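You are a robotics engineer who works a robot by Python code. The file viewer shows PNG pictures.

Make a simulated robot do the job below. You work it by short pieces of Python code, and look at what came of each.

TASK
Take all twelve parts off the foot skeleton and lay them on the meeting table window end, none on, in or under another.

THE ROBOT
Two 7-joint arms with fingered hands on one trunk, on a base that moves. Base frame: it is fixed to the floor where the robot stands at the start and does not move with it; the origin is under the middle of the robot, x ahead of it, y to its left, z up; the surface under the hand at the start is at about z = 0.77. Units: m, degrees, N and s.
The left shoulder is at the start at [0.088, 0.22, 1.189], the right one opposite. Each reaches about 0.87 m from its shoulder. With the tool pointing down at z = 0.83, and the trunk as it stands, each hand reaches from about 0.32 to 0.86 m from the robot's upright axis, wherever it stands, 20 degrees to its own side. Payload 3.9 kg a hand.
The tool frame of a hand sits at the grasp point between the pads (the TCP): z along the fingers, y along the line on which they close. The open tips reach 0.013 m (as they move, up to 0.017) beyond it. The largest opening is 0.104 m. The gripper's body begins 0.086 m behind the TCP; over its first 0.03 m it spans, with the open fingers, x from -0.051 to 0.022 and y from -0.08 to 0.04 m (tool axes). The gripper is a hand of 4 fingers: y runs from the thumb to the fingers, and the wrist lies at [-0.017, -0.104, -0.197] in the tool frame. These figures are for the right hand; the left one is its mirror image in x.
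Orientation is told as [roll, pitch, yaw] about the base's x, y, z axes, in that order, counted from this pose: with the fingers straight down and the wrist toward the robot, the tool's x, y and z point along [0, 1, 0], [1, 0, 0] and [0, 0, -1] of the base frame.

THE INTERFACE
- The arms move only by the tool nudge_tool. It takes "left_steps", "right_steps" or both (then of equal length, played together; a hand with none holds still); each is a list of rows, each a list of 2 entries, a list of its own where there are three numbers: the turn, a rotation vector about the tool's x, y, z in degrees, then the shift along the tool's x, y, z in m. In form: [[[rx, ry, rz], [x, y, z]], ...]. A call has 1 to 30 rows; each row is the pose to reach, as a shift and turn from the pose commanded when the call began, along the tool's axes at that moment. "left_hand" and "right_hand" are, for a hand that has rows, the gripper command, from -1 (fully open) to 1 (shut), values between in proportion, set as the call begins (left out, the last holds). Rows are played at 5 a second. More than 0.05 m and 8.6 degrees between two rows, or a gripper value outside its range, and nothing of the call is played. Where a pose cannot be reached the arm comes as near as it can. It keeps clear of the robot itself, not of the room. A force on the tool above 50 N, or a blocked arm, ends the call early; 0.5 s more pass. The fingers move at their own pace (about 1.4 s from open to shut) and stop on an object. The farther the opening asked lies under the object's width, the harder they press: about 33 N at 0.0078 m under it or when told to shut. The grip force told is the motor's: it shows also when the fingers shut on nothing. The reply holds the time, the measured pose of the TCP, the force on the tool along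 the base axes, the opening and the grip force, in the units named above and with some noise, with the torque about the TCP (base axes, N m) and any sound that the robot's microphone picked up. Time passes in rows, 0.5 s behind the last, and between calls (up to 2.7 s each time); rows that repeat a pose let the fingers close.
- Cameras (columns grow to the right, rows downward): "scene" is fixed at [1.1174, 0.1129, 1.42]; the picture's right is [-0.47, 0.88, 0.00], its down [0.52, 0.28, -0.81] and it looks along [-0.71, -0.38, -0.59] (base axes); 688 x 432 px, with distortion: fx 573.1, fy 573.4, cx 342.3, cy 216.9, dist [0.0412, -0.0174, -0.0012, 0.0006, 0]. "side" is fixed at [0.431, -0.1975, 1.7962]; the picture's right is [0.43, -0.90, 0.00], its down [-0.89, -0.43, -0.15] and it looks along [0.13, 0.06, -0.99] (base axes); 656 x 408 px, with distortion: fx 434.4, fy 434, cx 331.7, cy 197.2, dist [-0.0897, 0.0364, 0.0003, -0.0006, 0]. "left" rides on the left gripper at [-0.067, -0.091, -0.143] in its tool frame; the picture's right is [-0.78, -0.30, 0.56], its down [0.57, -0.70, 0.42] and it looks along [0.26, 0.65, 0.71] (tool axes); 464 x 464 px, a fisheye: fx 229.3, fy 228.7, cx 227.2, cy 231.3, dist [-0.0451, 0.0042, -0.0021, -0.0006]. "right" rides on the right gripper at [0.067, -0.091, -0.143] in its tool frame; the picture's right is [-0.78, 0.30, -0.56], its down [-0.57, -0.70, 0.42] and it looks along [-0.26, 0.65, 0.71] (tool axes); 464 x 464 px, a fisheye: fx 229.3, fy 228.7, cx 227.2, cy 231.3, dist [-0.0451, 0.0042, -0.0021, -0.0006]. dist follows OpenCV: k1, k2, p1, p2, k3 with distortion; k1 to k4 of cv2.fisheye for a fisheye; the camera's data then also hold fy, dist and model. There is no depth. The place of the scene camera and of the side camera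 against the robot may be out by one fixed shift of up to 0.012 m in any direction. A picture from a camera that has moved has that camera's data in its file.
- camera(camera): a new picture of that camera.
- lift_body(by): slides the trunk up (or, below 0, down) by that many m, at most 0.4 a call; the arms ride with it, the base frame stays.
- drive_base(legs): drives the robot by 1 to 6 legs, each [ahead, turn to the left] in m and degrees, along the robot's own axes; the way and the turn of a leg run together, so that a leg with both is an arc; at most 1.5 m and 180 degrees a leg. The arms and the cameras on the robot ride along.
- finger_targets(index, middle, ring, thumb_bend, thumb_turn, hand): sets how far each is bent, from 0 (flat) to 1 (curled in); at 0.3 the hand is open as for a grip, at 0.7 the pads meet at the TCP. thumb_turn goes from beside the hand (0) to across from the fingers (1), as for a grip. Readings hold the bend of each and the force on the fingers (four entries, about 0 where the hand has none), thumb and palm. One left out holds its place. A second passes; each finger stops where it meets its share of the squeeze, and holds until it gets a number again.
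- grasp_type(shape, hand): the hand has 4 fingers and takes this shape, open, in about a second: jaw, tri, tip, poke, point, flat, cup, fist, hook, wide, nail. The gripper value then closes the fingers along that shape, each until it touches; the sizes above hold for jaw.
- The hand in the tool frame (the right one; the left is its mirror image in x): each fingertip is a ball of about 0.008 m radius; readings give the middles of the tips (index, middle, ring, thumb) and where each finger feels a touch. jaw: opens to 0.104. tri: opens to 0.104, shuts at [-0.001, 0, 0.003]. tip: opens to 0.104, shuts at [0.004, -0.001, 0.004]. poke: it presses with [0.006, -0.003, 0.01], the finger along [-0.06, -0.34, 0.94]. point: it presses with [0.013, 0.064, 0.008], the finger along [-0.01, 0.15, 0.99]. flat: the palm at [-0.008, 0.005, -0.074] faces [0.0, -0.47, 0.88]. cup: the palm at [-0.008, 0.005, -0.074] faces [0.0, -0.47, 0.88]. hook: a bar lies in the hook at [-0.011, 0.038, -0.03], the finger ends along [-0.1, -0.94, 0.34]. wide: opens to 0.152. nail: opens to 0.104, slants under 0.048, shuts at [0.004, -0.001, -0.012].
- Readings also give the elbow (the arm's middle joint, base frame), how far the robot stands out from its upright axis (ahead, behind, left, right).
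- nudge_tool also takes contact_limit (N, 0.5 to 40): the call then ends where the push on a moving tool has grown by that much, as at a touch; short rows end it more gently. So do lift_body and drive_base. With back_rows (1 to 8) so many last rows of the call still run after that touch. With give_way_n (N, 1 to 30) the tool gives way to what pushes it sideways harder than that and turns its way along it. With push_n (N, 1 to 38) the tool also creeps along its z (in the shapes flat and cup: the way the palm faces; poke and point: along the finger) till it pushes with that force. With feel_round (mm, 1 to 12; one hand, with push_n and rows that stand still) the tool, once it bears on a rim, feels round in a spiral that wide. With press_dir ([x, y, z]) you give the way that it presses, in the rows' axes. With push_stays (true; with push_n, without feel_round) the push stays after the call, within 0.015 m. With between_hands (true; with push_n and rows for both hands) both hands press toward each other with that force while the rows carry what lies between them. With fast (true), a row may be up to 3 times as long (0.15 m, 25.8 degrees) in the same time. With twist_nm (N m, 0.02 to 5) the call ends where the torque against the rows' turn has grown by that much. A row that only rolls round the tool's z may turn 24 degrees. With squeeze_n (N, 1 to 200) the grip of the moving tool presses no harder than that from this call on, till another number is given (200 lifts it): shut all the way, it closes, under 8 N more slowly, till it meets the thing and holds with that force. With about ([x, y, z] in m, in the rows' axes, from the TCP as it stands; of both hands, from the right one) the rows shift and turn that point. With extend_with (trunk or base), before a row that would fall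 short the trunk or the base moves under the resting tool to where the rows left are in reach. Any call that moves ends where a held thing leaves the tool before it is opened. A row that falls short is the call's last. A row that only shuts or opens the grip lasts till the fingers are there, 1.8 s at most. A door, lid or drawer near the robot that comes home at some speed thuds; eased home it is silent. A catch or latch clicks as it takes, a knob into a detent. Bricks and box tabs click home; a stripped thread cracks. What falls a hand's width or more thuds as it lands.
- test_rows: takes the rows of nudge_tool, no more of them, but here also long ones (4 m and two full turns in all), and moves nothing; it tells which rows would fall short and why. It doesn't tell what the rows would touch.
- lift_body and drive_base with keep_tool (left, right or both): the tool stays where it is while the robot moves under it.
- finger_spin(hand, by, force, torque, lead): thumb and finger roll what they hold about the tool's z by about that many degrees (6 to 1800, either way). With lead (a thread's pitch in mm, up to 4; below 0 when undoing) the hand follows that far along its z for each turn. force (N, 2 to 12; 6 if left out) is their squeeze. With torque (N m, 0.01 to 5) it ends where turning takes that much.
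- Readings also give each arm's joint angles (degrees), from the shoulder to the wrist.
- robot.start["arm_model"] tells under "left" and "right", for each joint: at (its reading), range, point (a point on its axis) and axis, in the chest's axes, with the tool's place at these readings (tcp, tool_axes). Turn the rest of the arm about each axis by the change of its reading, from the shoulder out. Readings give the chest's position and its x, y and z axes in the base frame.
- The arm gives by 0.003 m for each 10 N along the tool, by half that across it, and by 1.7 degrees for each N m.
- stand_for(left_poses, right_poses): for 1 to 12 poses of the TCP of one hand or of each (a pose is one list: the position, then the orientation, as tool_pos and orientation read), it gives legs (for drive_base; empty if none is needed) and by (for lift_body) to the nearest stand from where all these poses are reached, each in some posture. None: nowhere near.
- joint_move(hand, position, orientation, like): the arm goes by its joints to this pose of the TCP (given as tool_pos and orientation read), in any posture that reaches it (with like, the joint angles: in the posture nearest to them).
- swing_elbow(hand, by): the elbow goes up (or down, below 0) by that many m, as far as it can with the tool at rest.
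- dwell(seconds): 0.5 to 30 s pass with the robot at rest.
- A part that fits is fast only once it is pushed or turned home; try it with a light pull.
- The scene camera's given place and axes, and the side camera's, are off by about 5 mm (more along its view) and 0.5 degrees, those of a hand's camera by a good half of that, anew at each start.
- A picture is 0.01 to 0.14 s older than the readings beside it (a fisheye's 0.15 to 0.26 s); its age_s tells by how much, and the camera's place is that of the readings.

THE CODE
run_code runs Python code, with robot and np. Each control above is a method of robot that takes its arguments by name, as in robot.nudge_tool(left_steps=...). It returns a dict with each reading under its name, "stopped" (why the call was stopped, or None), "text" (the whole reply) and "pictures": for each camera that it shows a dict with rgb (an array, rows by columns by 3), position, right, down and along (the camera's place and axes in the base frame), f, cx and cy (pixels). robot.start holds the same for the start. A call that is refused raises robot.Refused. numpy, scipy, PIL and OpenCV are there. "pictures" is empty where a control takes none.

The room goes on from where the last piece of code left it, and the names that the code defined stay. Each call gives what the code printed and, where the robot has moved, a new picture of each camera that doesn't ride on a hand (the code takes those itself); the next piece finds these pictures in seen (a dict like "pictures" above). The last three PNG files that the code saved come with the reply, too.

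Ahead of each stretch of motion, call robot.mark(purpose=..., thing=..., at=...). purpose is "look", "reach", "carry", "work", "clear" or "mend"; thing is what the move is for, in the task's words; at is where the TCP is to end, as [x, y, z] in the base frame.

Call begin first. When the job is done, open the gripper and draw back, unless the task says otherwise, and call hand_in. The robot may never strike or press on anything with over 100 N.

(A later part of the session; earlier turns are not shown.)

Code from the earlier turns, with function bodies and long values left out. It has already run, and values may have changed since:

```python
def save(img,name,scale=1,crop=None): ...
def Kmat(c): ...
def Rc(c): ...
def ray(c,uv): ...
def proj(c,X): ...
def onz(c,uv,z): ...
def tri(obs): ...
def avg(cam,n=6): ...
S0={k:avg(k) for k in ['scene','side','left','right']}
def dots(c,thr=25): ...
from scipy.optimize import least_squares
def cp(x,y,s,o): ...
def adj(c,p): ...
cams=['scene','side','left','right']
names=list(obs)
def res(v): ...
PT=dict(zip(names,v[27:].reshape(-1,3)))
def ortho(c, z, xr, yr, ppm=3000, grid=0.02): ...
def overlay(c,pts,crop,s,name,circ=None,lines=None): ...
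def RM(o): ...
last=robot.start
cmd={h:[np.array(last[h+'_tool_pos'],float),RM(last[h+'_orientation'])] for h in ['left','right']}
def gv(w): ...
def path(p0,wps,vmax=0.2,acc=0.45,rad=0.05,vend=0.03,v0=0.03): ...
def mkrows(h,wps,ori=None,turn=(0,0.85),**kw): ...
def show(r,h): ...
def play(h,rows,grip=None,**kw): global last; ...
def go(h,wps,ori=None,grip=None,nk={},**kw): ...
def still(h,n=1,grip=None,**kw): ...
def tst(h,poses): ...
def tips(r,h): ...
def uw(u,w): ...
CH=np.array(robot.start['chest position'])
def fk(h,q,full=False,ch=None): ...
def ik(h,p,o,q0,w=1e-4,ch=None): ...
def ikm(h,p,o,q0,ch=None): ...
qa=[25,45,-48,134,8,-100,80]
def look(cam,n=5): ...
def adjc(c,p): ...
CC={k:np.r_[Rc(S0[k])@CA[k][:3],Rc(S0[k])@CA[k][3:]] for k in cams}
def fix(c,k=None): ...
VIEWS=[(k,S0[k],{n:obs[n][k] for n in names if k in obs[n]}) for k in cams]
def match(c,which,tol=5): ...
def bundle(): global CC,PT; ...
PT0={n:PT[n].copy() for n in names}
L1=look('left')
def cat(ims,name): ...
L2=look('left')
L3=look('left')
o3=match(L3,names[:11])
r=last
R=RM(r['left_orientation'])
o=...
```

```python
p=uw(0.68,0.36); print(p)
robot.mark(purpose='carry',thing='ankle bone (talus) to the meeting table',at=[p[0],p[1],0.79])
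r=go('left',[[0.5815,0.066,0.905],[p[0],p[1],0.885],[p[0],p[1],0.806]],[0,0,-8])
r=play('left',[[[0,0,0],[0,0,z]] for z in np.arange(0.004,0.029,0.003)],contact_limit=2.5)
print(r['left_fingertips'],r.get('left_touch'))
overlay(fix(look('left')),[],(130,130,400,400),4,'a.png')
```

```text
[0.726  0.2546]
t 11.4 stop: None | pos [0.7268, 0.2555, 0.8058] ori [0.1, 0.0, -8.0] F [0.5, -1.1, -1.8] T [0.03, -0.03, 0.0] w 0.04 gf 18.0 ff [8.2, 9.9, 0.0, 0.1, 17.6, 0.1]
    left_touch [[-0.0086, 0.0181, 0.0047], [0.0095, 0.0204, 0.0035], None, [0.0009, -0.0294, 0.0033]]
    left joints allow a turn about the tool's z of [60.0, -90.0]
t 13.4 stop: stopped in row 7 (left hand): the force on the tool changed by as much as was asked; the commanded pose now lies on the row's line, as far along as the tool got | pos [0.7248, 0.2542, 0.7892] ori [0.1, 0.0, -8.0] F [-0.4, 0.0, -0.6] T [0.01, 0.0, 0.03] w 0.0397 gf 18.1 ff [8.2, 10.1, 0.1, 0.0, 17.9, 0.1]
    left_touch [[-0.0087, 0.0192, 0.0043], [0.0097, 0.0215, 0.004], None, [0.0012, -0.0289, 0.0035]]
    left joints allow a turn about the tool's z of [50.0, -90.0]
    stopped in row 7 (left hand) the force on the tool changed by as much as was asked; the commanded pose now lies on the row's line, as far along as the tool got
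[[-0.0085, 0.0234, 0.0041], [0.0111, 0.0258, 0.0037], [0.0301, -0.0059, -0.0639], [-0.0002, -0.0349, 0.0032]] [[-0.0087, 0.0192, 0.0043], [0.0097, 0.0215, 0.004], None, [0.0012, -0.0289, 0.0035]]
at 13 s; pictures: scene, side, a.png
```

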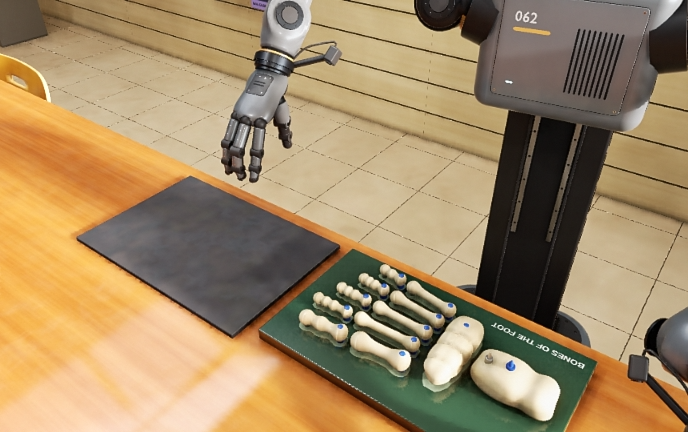

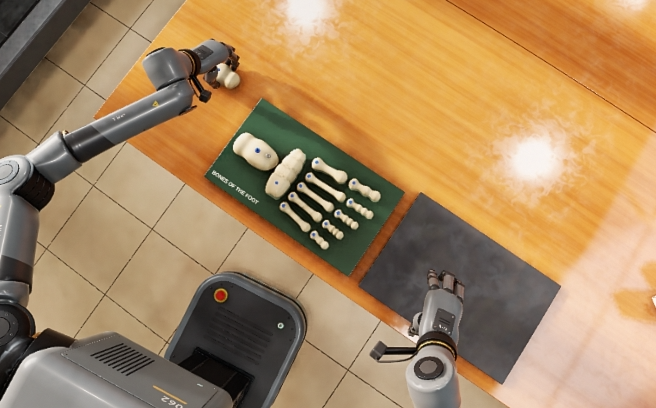

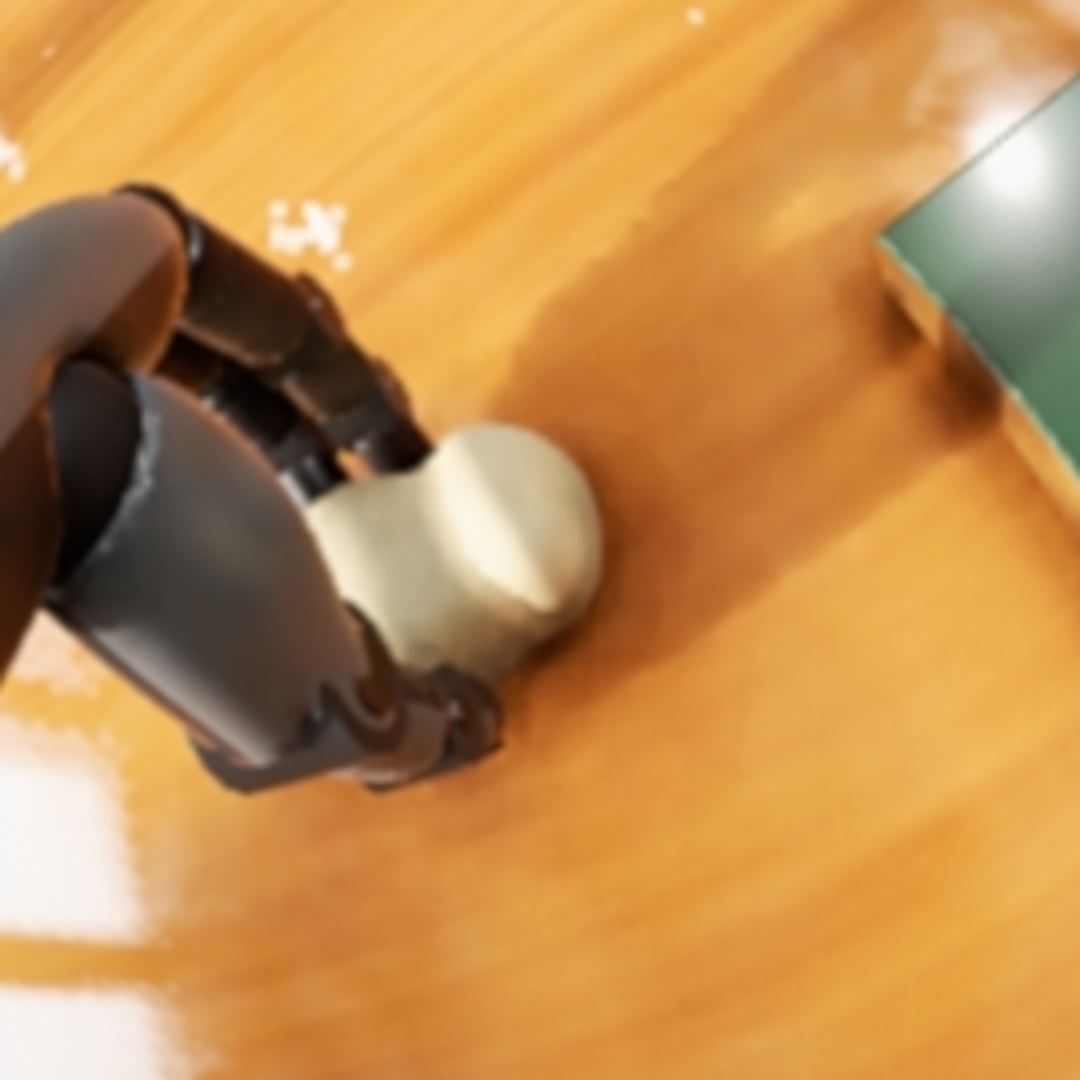

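```python
robot.mark(purpose='clear',thing='ankle bone (talus)',at=[0.70,0.245,0.90])
r=still('left',1,gv(0.075)); print(r['left_fingertips'])
r=go('left',[[0.725,0.2542,0.86],[0.70,0.245,0.90]],vmax=0.15)
overlay(fix(look('left')),[],(130,130,460,460),3,'a.png')
overlay(fix(look('scene')),[],(400,290,580,430),7,'b.png')
```

```text
t 15.0 stop: None | pos [0.7249, 0.2542, 0.789] ori [0.1, 0.0, -8.0] F [1.3, 0.9, 1.2] T [-0.02, -0.01, -0.03] w 0.0752 gf 0.1 ff [0.0, 0.1, 0.1, 0.0, 0.0, 0.1]
    left_mean force [0.05, -0.03, -0.19]
    right_mean force [0.07, -0.08, -0.17]
    left joints allow a turn about the tool's z of [50.0, -90.0]
[[-0.0108, 0.0441, 0.0037], [0.0105, 0.0454, 0.0044], [0.0297, -0.007, -0.0546], [0.0004, -0.0466, 0.0036]]
t 16.7 stop: None | pos [0.7021, 0.2468, 0.8993] ori [0.1, -0.1, -8.0] F [-0.2, 0.8, -0.5] T [0.01, -0.01, 0.01] w 0.0752 gf 0.0 ff [0.1, 0.0, 0.1, 0.0, 0.0, 0.0]
    left joints allow a turn about the tool's z of [80.0, -120.0]
at 17 s; pictures: scene, side, a.png, b.png
```

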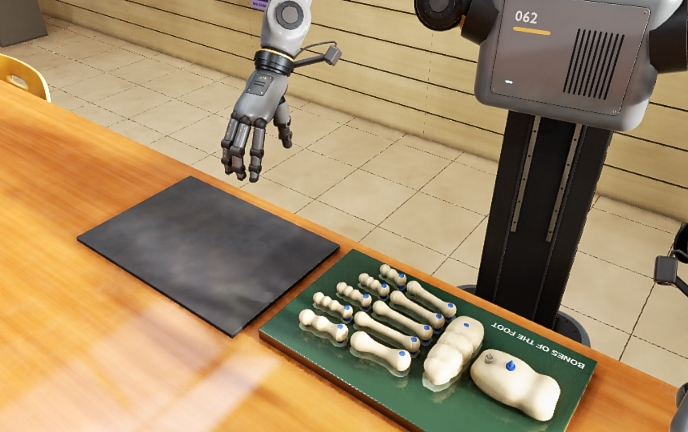

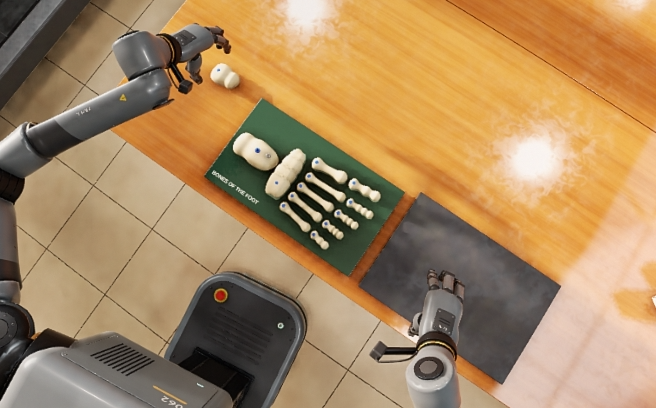

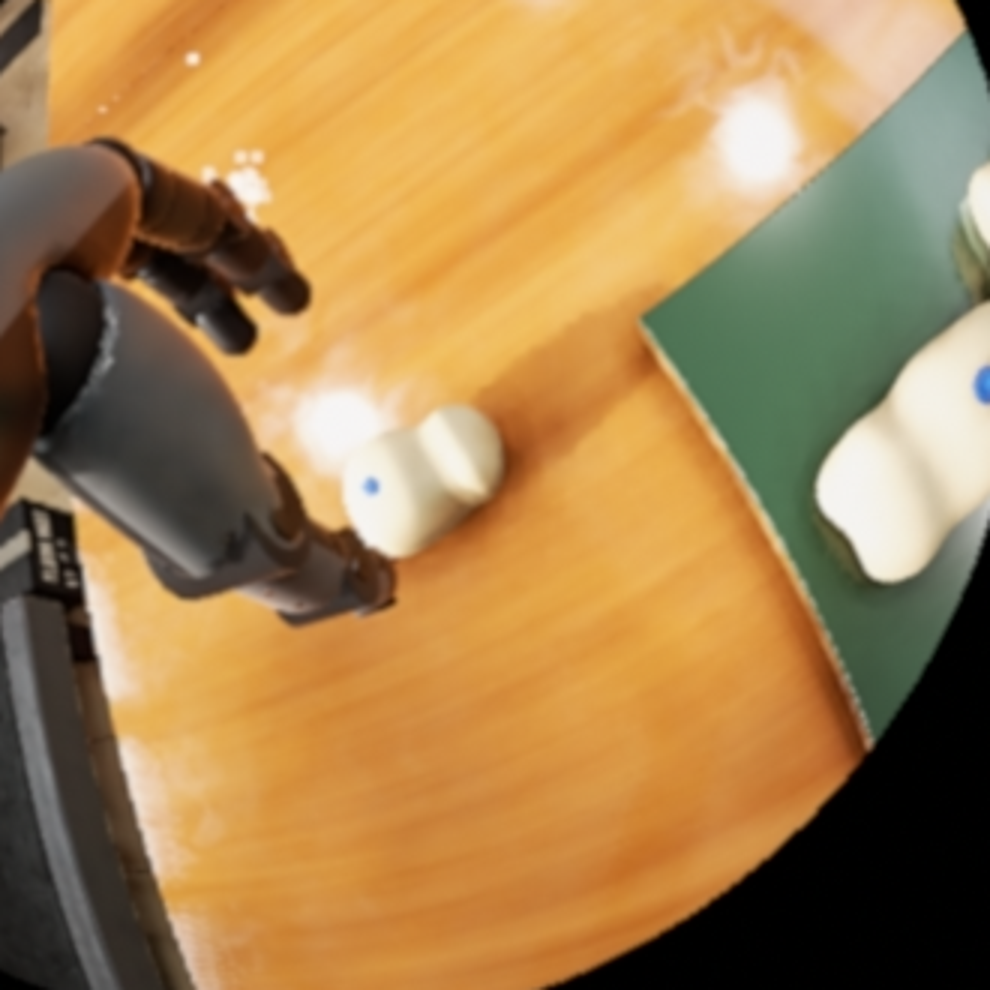

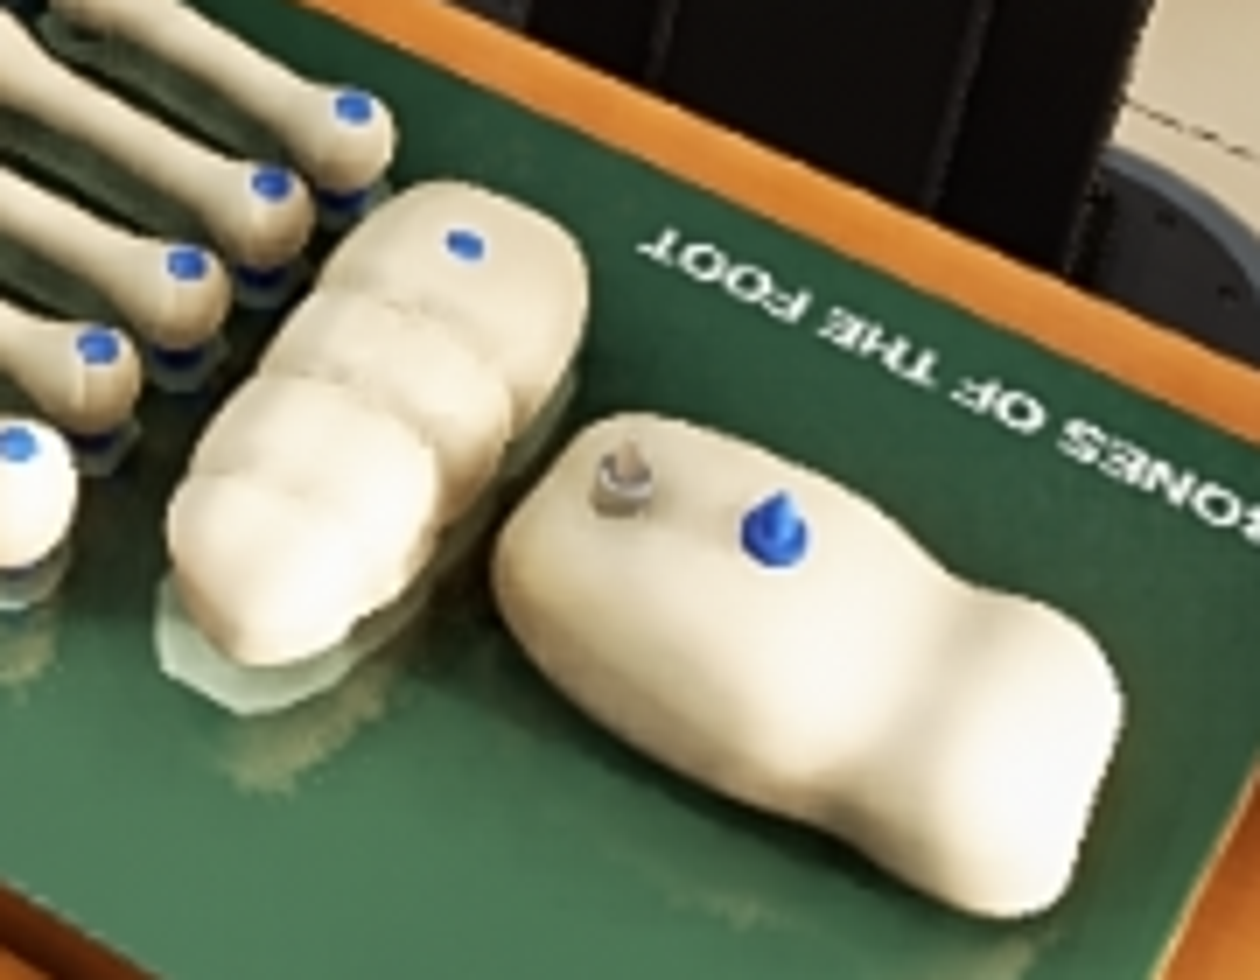

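```python
CH2=CH+[0,0,-0.05]
qs=np.array(last['right_joint angles'])
for tgt,o in [([0.47,-0.17,0.89],[0,0,-18]),([0.462,-0.145,0.885],[0,0,-18])]:
    q,e=ikm('right',tgt,o,[25,50,-48,136,10,-104,80],CH2); print(q.round(),e)
    for t in np.linspace(0,1,9):
        P,R,pts=fk('right',qs+(q-qs)*t,True,CH2); print(P.round(3),R[:,2].round(2),pts[3].round(2))
for pitch in [-15,15]:
    print(pitch,RM([0,pitch,0]))
    for p in [[0.459,-0.139,0.805],[0.483,-0.065,0.85],np.r_[uw(0.805,0.0),0.782]]:
        q,e=ikm('right',p,[0,pitch,-18],qa,CH2); print(q.round(),round(e,4))
```

```text
[  22.   51.  -39.  140.   19. -104.   78.] 1.300356732674543e-10
[ 0.429 -0.388  0.941] [ 0. -0. -1.] [ 0.06 -0.4   1.36]
[ 0.469 -0.364  0.929] [ 0.14  0.02 -0.99] [ 0.07 -0.44  1.32]
[ 0.499 -0.34   0.921] [ 0.25  0.03 -0.97] [ 0.08 -0.48  1.27]
[ 0.52  -0.316  0.915] [ 0.32  0.02 -0.95] [ 0.1  -0.5   1.22]
[ 0.53  -0.292  0.908] [ 0.34  0.01 -0.94] [ 0.11 -0.51  1.16]
[ 0.53  -0.265  0.901] [ 0.31  0.   -0.95] [ 0.13 -0.51  1.11]
[ 0.519 -0.236  0.894] [ 0.24 -0.01 -0.97] [ 0.15 -0.49  1.05]
[ 0.499 -0.204  0.889] [ 0.13 -0.   -0.99] [ 0.17 -0.47  1.  ]
[ 0.47 -0.17  0.89] [ 0. -0. -1.] [ 0.19 -0.43  0.96]
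[  24.   48.  -44.  140.   16. -106.   80.] 2.2762117068894966e-10
[ 0.429 -0.388  0.941] [ 0. -0. -1.] [ 0.06 -0.4   1.36]
[ 0.468 -0.365  0.927] [ 0.15  0.02 -0.99] [ 0.07 -0.45  1.32]
[ 0.498 -0.341  0.917] [ 0.25  0.03 -0.97] [ 0.08 -0.48  1.27]
[ 0.518 -0.315  0.908] [ 0.32  0.03 -0.95] [ 0.1  -0.5   1.21]
[ 0.528 -0.287  0.899] [ 0.34  0.02 -0.94] [ 0.12 -0.51  1.15]
[ 0.527 -0.256  0.89 ] [ 0.31  0.01 -0.95] [ 0.14 -0.5   1.1 ]
[ 0.515 -0.221  0.884] [ 0.24  0.   -0.97] [ 0.16 -0.49  1.04]
[ 0.493 -0.183  0.881] [ 0.13  0.   -0.99] [ 0.18 -0.46  0.99]
[ 0.462 -0.145  0.885] [ 0. -0. -1.] [ 0.2  -0.41  0.95]
-15 [[ 0.      0.9659  0.2588]
 [ 1.      0.      0.    ]
 [ 0.      0.2588 -0.9659]]
[ 16.  49. -62. 132. -16. -93.  90.] 0.0
[  30.   35.  -65.  126.  -11. -105.   88.] 0.0
[ 57.  19. -61.  48.   8. -54.  80.] 0.0
15 [[ 0.      0.9659 -0.2588]
 [ 1.      0.      0.    ]
 [ 0.     -0.2588 -0.9659]]
[  20.   43.  -42.  129.   25. -101.   76.] 0.0
[  33.   30.  -45.  122.   26. -111.   80.] 0.0
[  80.   11. -100.   21.   90.  -48.   53.] 0.1504
at 17 s; pictures: none, as the robot has not moved
```

```python
robot.mark(purpose='reach',thing='little toe bones of the foot skeleton',at=[0.459,-0.139,0.805])
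r=robot.grasp_type(shape='tri',hand='right')
r=robot.joint_move(hand='right',position=[0.461,-0.145,0.89],orientation=[0,0,-18],like=[24,48,-44,139,16,-105,80]); last=r
show(r,'right'); print(r['right_joint angles'],r['chest position'],r['robot x, y, heading'])
cmd['right']=[np.array([0.461,-0.145,0.89]),RM([0,0,-18])]
```

```text
t 21.2 stop: None | pos [0.4607, -0.1456, 0.8898] ori [-0.2, -0.2, -17.9] F [0.0, 0.1, 0.4] T [-0.05, -0.01, 0.01] w 0.1037 gf 0.1 ff [0.1, 0.1, 0.0, 0.0, 0.0, 0.0]
[23.4, 46.4, -43.0, 139.9, 15.0, -107.6, 78.8] [0.0002, -0.0002, 1.1308] [-0.0013, -0.0012, 0.1]
at 21 s; pictures: scene, side
```

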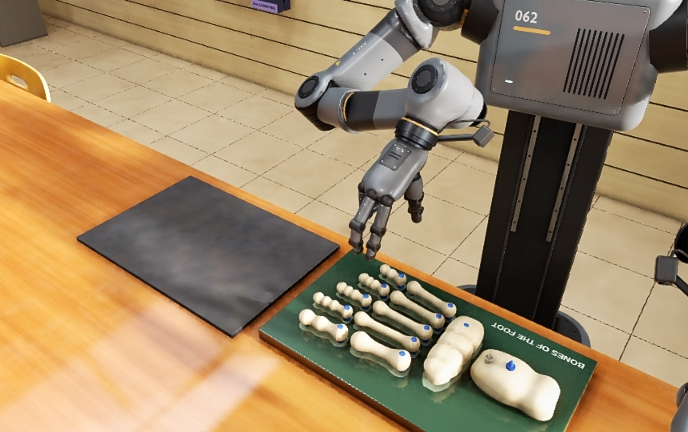

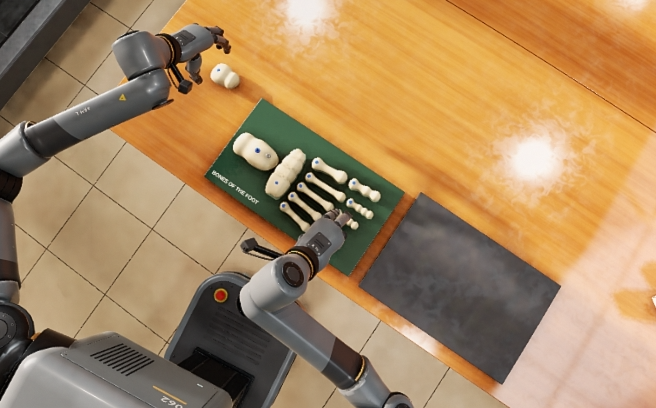

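```python
import inspect
def bundle(sp_=0.0008,sr_=0.0025,extra=None):
    global PT,CC
    nv=len(VIEWS); X0=np.array([PT[n] for n in names])
    def res(v):
        sh=v[24:27]; X=v[27:27+3*len(names)].reshape(-1,3); E=v[27+3*len(names):].reshape(nv,6); r=[]
        Pk={}
        for i,k in enumerate(cams):
            p=v[6*i:6*i+6].copy(); sp,sr=(0.004,np.radians(.35)) if i<2 else (0.002,np.radians(.2))
            r+=list(p[:3]/sp)+list(p[3:]/sr)
            if i<2: p[:3]+=Rc(S0[k])@sh
            Pk[k]=p
        for (k,c,o),e in zip(VIEWS,E):
            hand=k in('left','right')
            r+=list(e[:3]/(sp_ if hand else 1e-5))+list(e[3:]/(sr_ if hand else 1e-5))
            uv=proj(adjc(c,Pk[k]+e),X)
            for j,n in enumerate(names):
                if n in o: r+=list((uv[j]-o[n])/(0.25 if n[0]!='B' else 0.6))
        r+=list(sh/0.005); res.Pk=Pk
        if extra: r+=list(extra(dict(zip(names,X)),Pk))
        return np.array(r)
    s=least_squares(res,np.r_[np.zeros(27),X0.ravel(),np.zeros(6*nv)],x_scale=0.01); res(s.x)
    new=dict(zip(names,s.x[27:27+3*len(names)].reshape(-1,3))); CC=res.Pk; PT=new
    cov=np.linalg.inv(s.jac.T@s.jac)
    print('cost',s.cost,len(s.fun),'sd',np.sqrt(np.diag(cov))[27:30]); 
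    for n in ['T5','T1','M5','M1','TAL','Bfr','Bnr','Bnl','Bfl']: print(n,PT[n],'shift',PT[n]-PT0[n])
R1=look('right'); save(R1['rgb'],'a.png',2.5)
o=match(R1,names[:11]); VIEWS.append(('right',R1,o)); bundle()
overlay(fix(look('scene')),[],(340,130,480,300),6,'b.png',[(p,0.008) for p in tips(last,'right')])
```

```text
T5 [0.45 0.57]; T4 [0.39 0.51]; T3 [0.22 0.67]; T2 [-0.    0.57]; T1 [-0.26  0.58]; M5 [0.28 1.44]; M4 [0.26 1.2 ]; M3 [0.05 0.98]; M2 [-0.11  0.97]; M1 [-0.43  0.9 ]; MID [-0.04  1.5 ]; 
cost 22.17883015357636 277 sd [0.0015 0.0015 0.0018]
T5 [ 0.4644 -0.1232  0.8125] shift [ 0.     -0.0006 -0.0007]
T1 [ 0.6108 -0.1541  0.8184] shift [-0.0001 -0.0008 -0.0004]
M5 [ 0.4936 -0.0318  0.8144] shift [-0.0001 -0.0006 -0.0011]
M1 [ 0.6173 -0.0564  0.8205] shift [-0.     -0.0006 -0.0009]
TAL [0.5812 0.0773 0.8693] shift [-0.0001 -0.0004 -0.0015]
Bfr [ 0.6483 -0.2714  0.7879] shift [-0.     -0.0008 -0.0001]
Bnr [ 0.4129 -0.2364  0.7865] shift [-0.     -0.0007 -0.0003]
Bnl [0.4767 0.1764 0.7883] shift [-0.0003 -0.0002 -0.0021]
Bfl [0.7113 0.141  0.7882] shift [ 0.0004 -0.     -0.0021]
at 21 s; pictures: a.png, b.png
```

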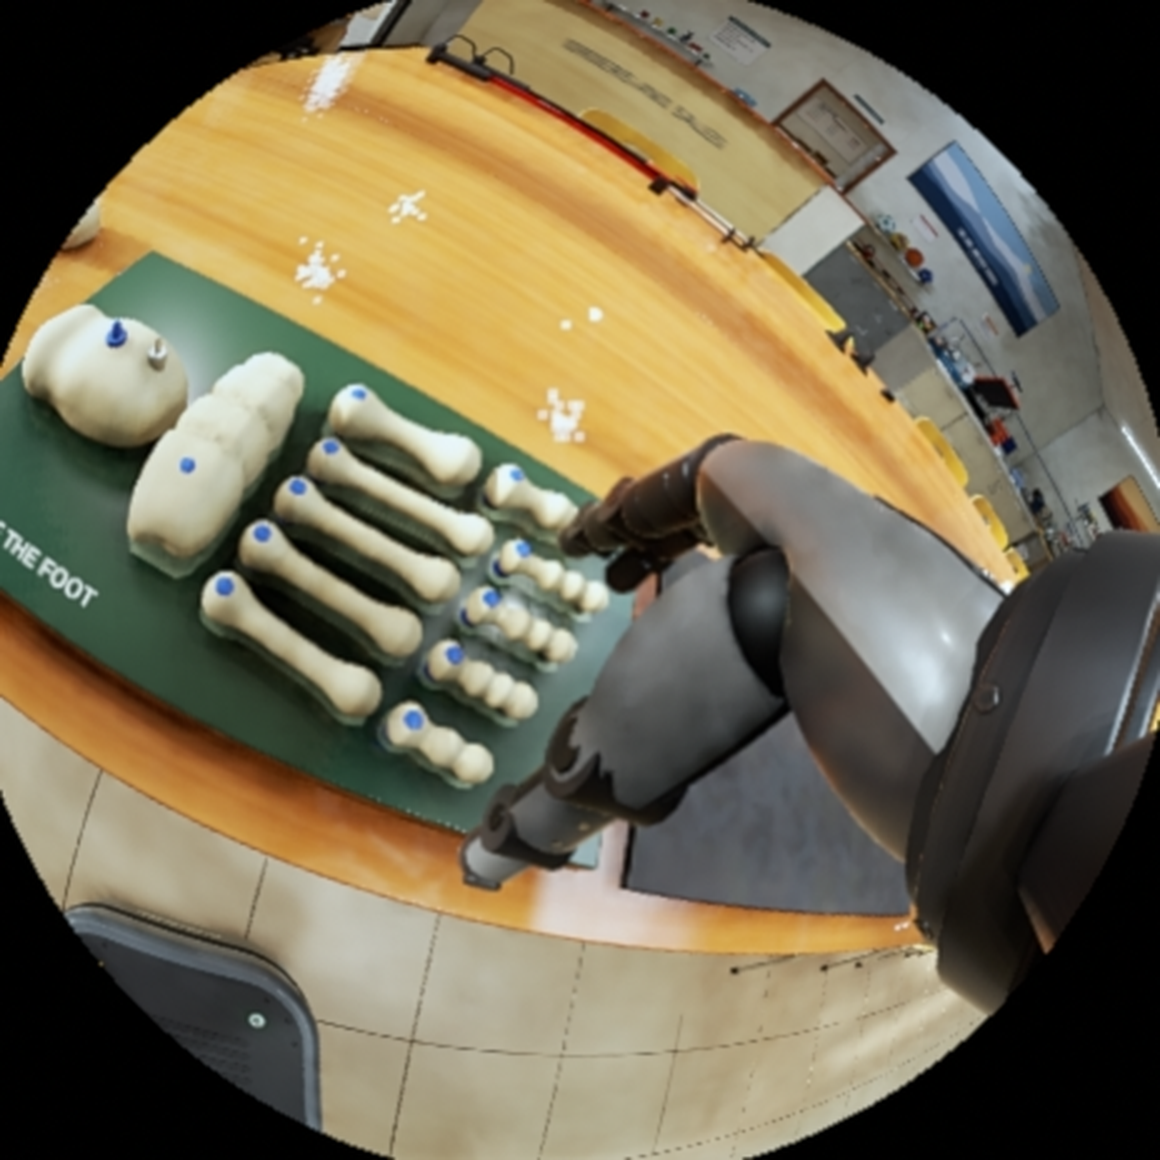

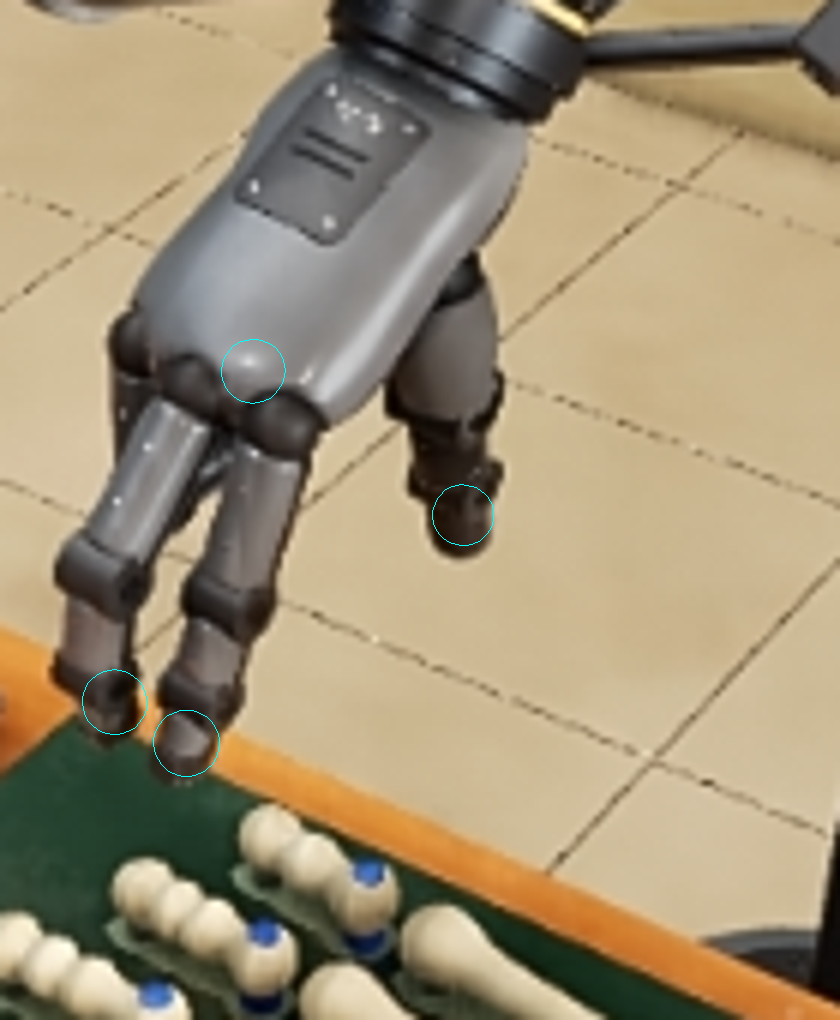

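```python
r=go('right',[[0.458,-0.139,0.836]],[0,0,-18],gv(0.028),vmax=0.06)
print(r['right_fingertips'],r['right_bend'])
```

```text
t 22.7 stop: None | pos [0.4591, -0.1386, 0.8361] ori [-0.2, -0.2, -17.9] F [0.3, 0.0, -0.1] T [0.01, 0.0, 0.03] w 0.0349 gf 7.3 ff [0.0, 0.0, 0.0, 0.0, 0.0, 0.0]
    right joints allow a turn about the tool's z of [20.0, -270.0]
[[0.0091, 0.0223, 0.004], [-0.011, 0.0231, 0.0036], [-0.0297, -0.0071, -0.0543], [-0.0001, -0.0284, 0.0035]] [0.59, 0.58, 0.95, 0.53, 1.0]
at 23 s; pictures: scene, side
```

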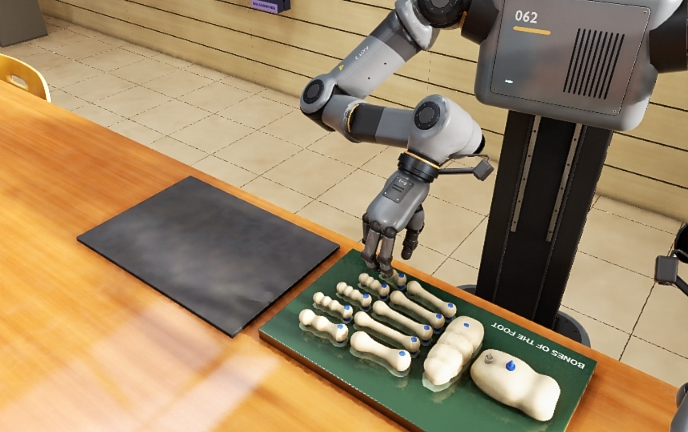

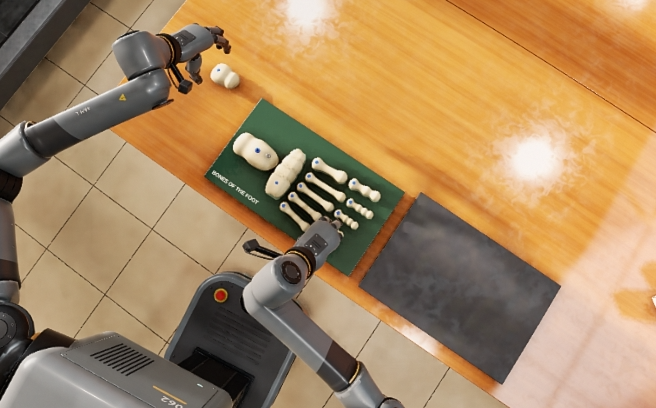

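```python
R2=look('right'); SC2=look('scene')
overlay(fix(R2),[],(130,160,330,360),6,'a.png',[(p,0.008) for p in tips(last,'right')])
overlay(fix(SC2),[],(350,180,450,300),10,'b.png',[(p,0.008) for p in tips(last,'right')])
o=match(R2,names[:11])
```

```text
T5 [ 0.57 -0.01]; T4 [-0.33 -0.31]; T3 [ 0.02 -0.8 ]; T2 [0.26 0.16]; T1 [0.45 0.13]; M5 [0.58 0.19]; M4 [ 0.52 -0.02]; M3 [ 0.53 -0.28]; M2 [ 0.3  -0.11]; M1 [ 0.37 -0.01]; MID [ 0.5  -0.06];
at 23 s; pictures: a.png, b.png
```

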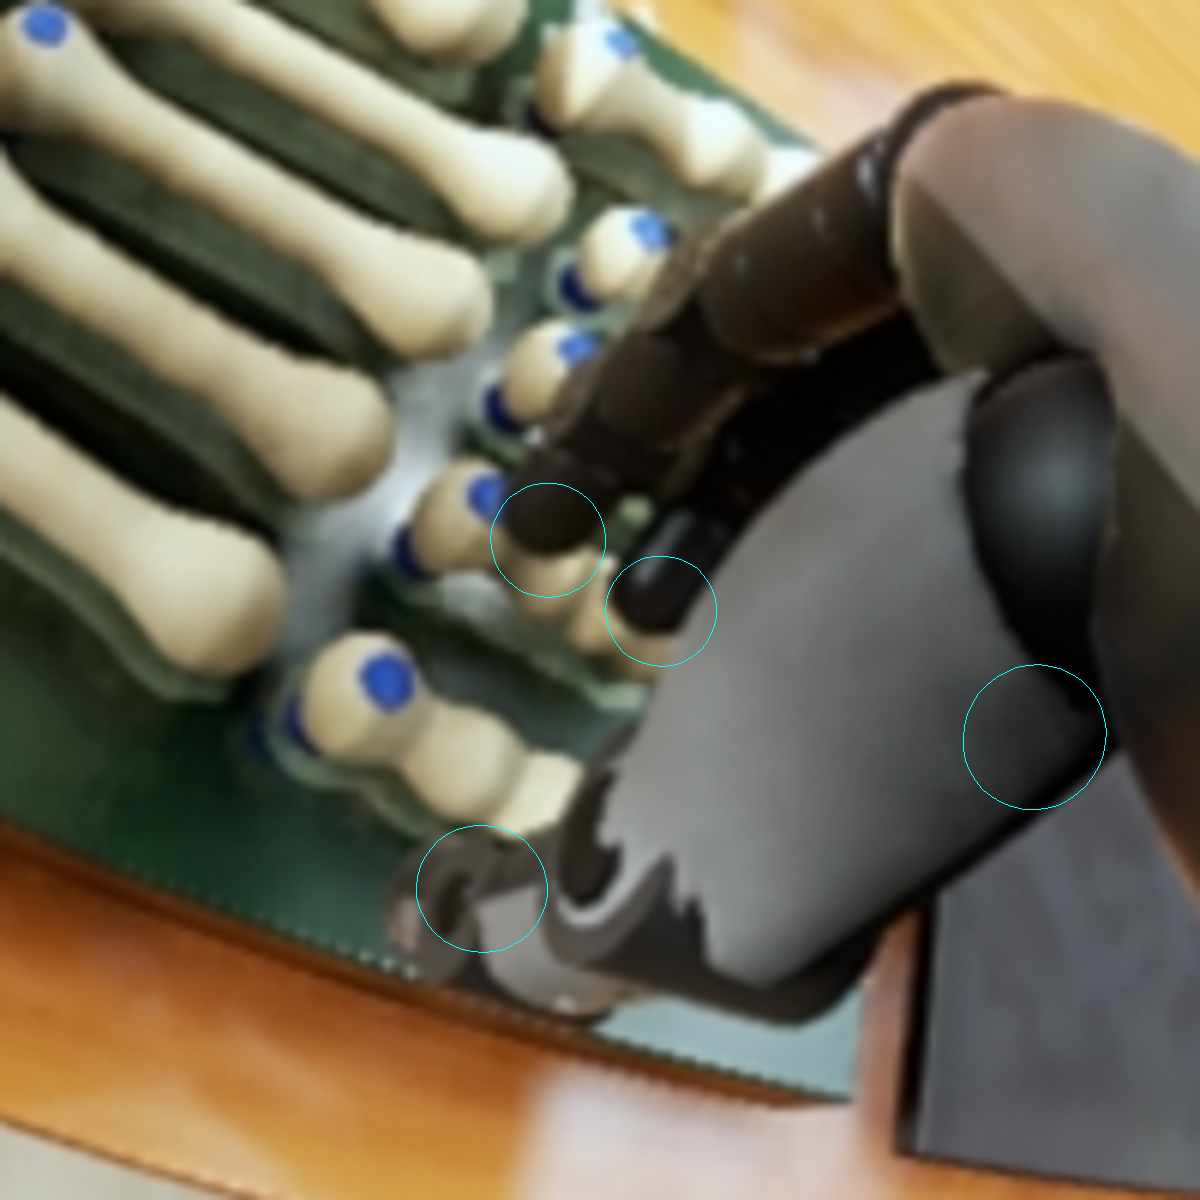

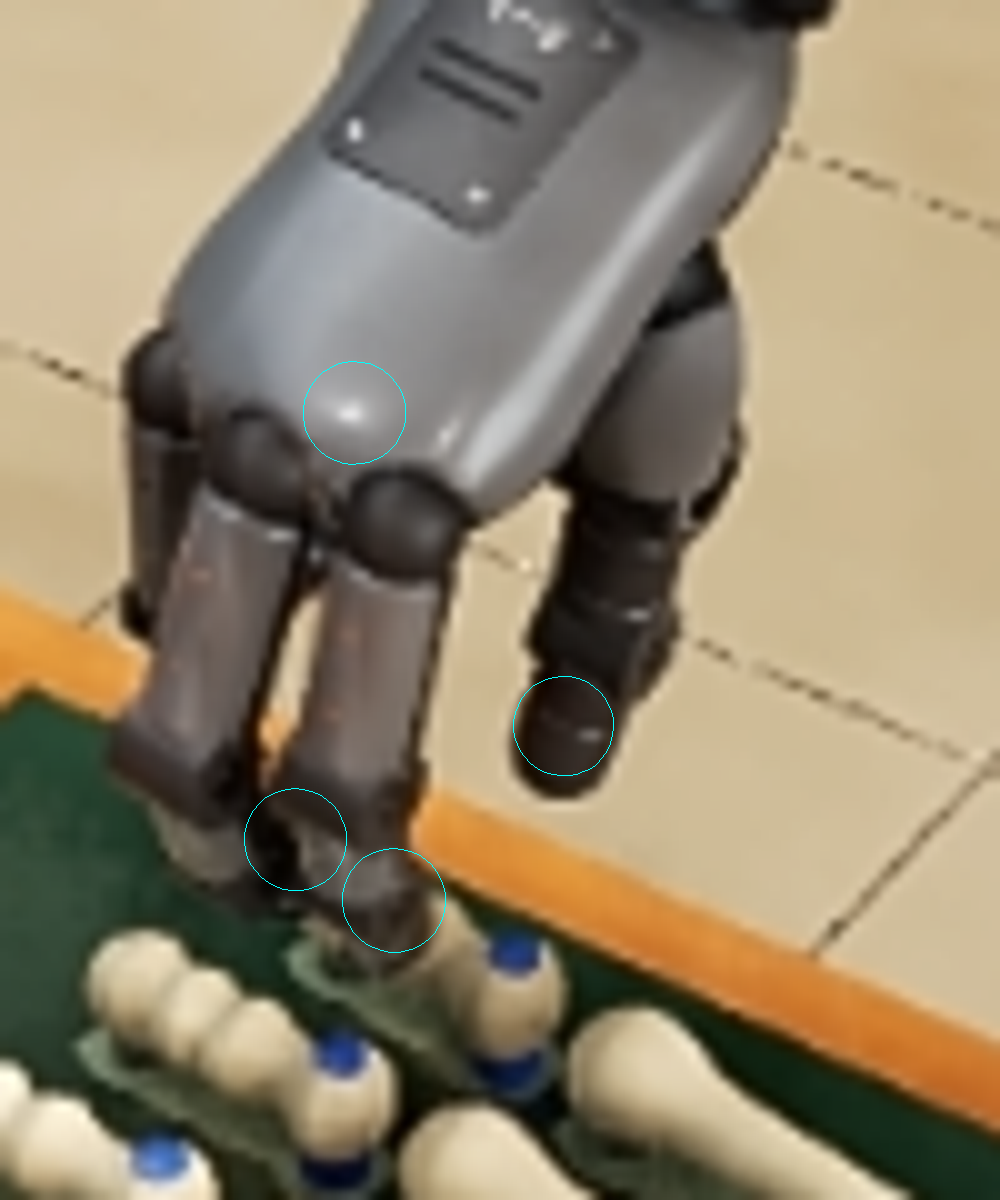

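```python
t=robot.test_rows(right_steps=[[[0,0,0],[0,0,0]]]); print(t); print(tips(last,'right'))
R2b=look('right'); SC2b=look('scene')
print(np.abs(R2b['rgb'].astype(float)-R2['rgb']).mean(),R2b['position'],R2['position'])
overlay(fix(R2b),[],(130,160,330,360),6,'a.png',[(p,0.008) for p in tips(last,'right')])
overlay(fix(SC2b),[],(350,180,450,300),10,'b.png',[(p,0.008) for p in tips(last,'right')])
```

```text
{'stopped': None, 'text': 'every row is in reach\nright fingertips at the last pose, as now bent (base frame): [[0.482, -0.137, 0.832], [0.476, -0.157, 0.832], [0.442, -0.165, 0.89], [0.432, -0.131, 0.833]]', 'every row is in reach': '', 'right fingertips at the last pose, as now bent (base frame)': [[0.482, -0.137, 0.832], [0.476, -0.157, 0.832], [0.442, -0.165, 0.89], [0.432, -0.131, 0.833]], 'pictures': {}}
[[ 0.4831 -0.1368  0.8321]
 [ 0.4777 -0.1562  0.8326]
 [ 0.4431 -0.1644  0.8905]
 [ 0.4321 -0.13    0.8325]]
2.13886927764566 [ 0.3924 -0.0471  0.9783] [ 0.3924 -0.0471  0.9783]
at 23 s; pictures: scene, side, a.png, b.png
```

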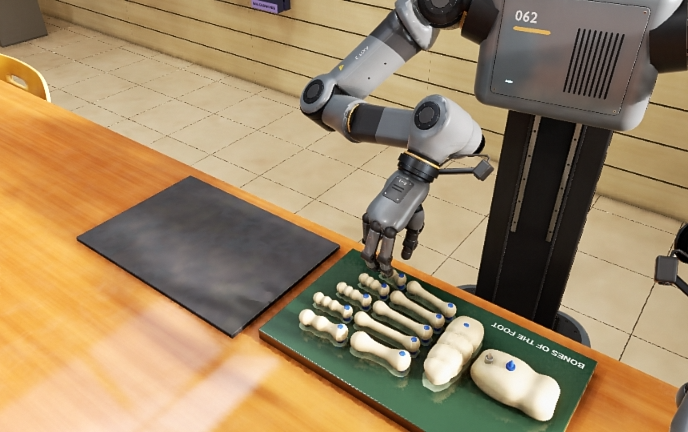

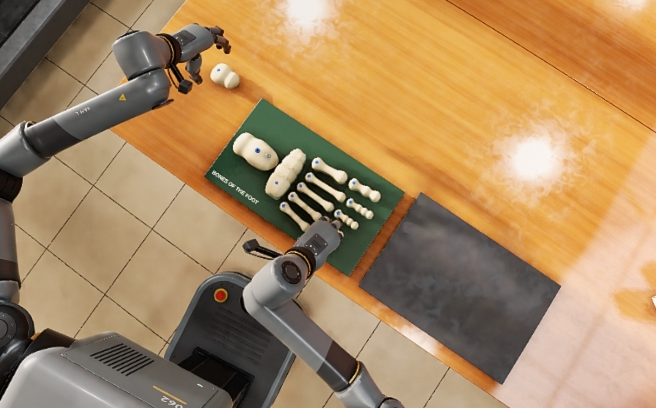

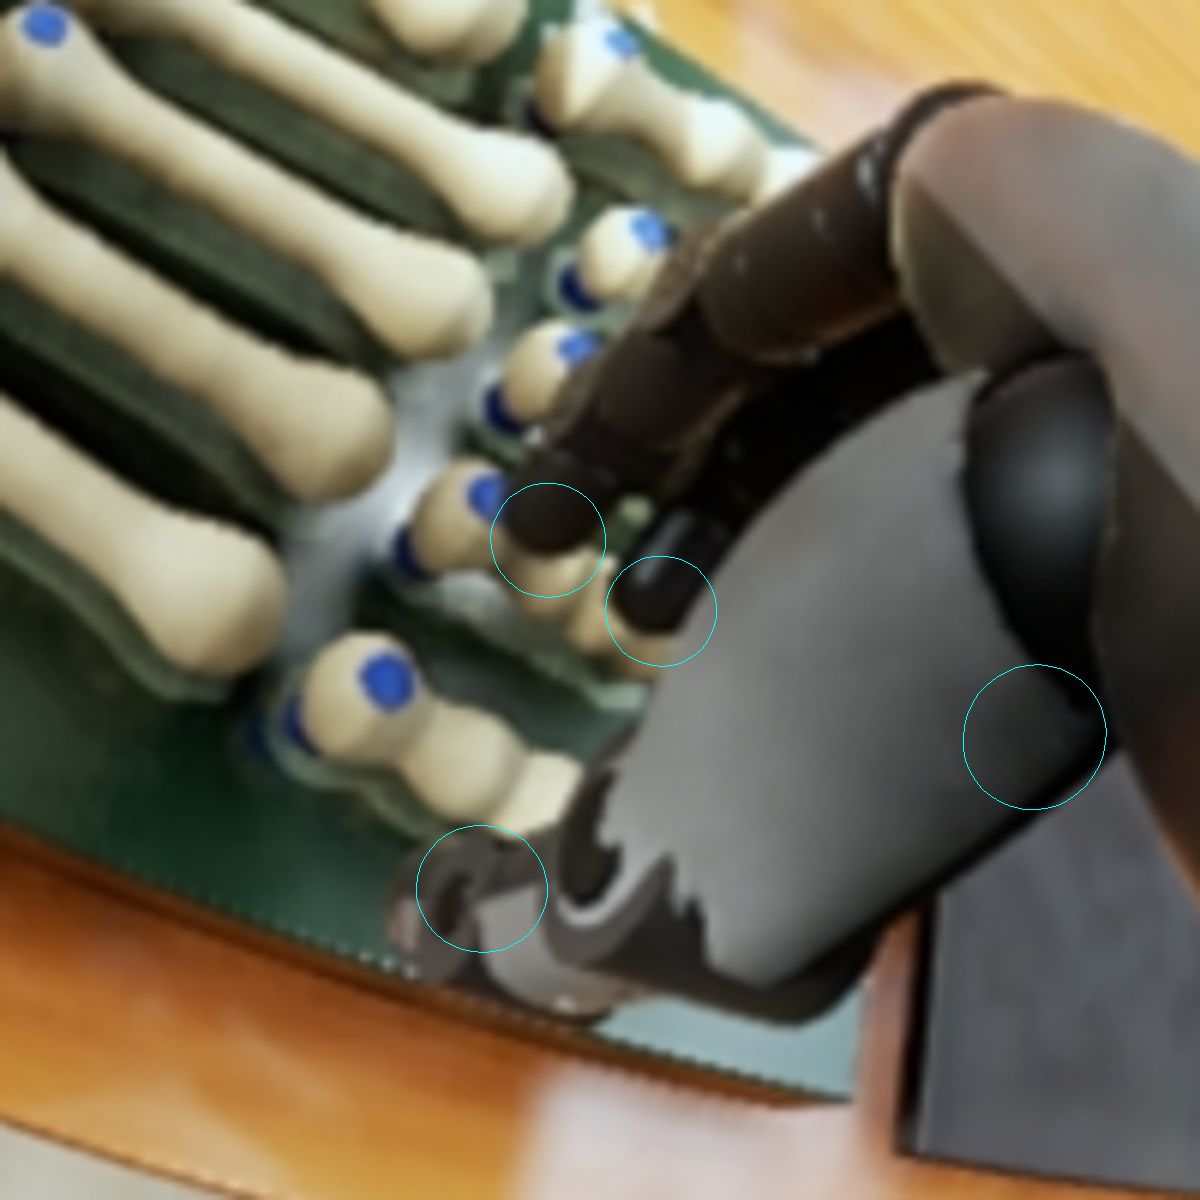

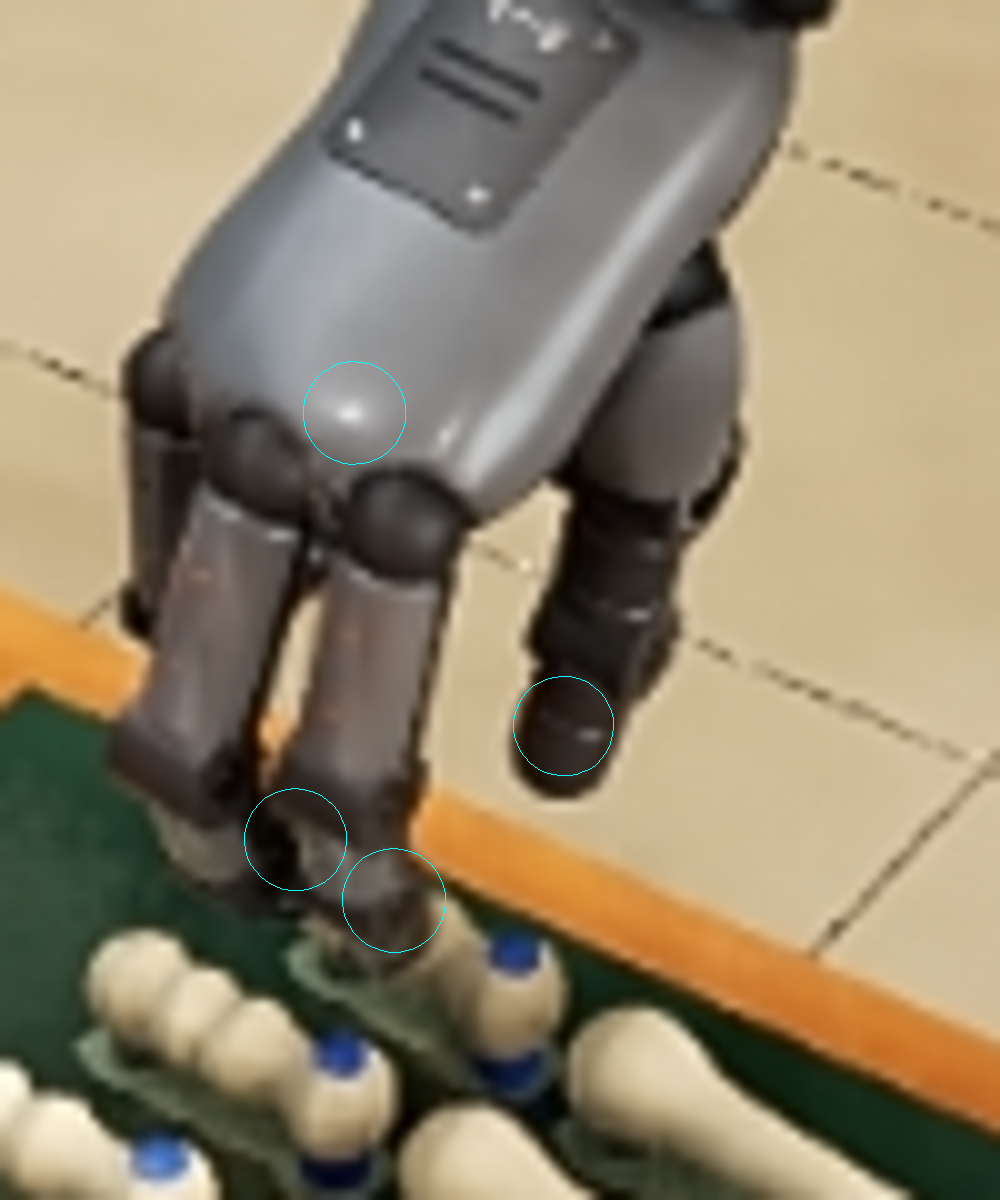

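```python
def toolplane(c,uv,r,h,x0):
    R=RM(r[h+'_orientation']); p=np.array(r[h+'_tool_pos']); o=R.T@(c['position']-p); d=R.T@ray(c,uv)[0]
    return o+d*(x0-o[0])/d[0]
c=fix(SC2)
for nm,x0,pts in [('middle',-0.011,[(258,465),(185,775),(215,875),(280,860)]),('index',0.011,[(405,522),(350,790),(360,900),(390,920)]),('thumb',0.0,[(690,280),(650,480),(605,640),(560,750)])]:
    print(nm,[toolplane(c,cp(x+3,y-18,10,(350,180)),last,'right',x0).round(3).tolist() for x,y in pts])
c=fix(R2)
for nm,x0,pts in [('index',0.011,[(930,170),(710,300),(600,425),(548,510)]),('middle',-0.011,[(715,490),(660,590)]),('thumb',0.0,[(1060,480),(650,900),(490,920)])]:
    print(nm,[toolplane(c,cp(x,y,6,(130,160)),last,'right',x0).round(3).tolist() for x,y in pts])
im=R2['rgb'].astype(float)/255; g=(np.clip(im,0,1)**0.45*255).astype(np.uint8); save(g,'a.png',7,(180,160,330,340))
im=SC2['rgb'].astype(float)/255; g=(np.clip(im,0,1)**0.55*255).astype(np.uint8); save(g,'b.png',14,(355,215,430,285))
```

```text
middle [[-0.011, 0.035, -0.08], [-0.011, 0.049, -0.028], [-0.011, 0.041, -0.004], [-0.011, 0.026, 0.002]]
index [[0.011, 0.027, -0.077], [0.011, 0.036, -0.031], [0.011, 0.032, -0.007], [0.011, 0.025, 0.002]]
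thumb [[0.0, -0.051, -0.077], [0.0, -0.045, -0.041], [0.0, -0.037, -0.013], [0.0, -0.028, 0.005]]
index [[0.011, 0.041, -0.068], [0.011, 0.052, -0.023], [0.011, 0.04, -0.002], [0.011, 0.026, 0.004]]
middle [[-0.011, 0.045, -0.001], [-0.011, 0.028, 0.006]]
thumb [[0.0, -0.006, -0.081], [0.0, -0.037, -0.035], [0.0, -0.034, -0.002]]
at 23 s; pictures: a.png, b.png
```

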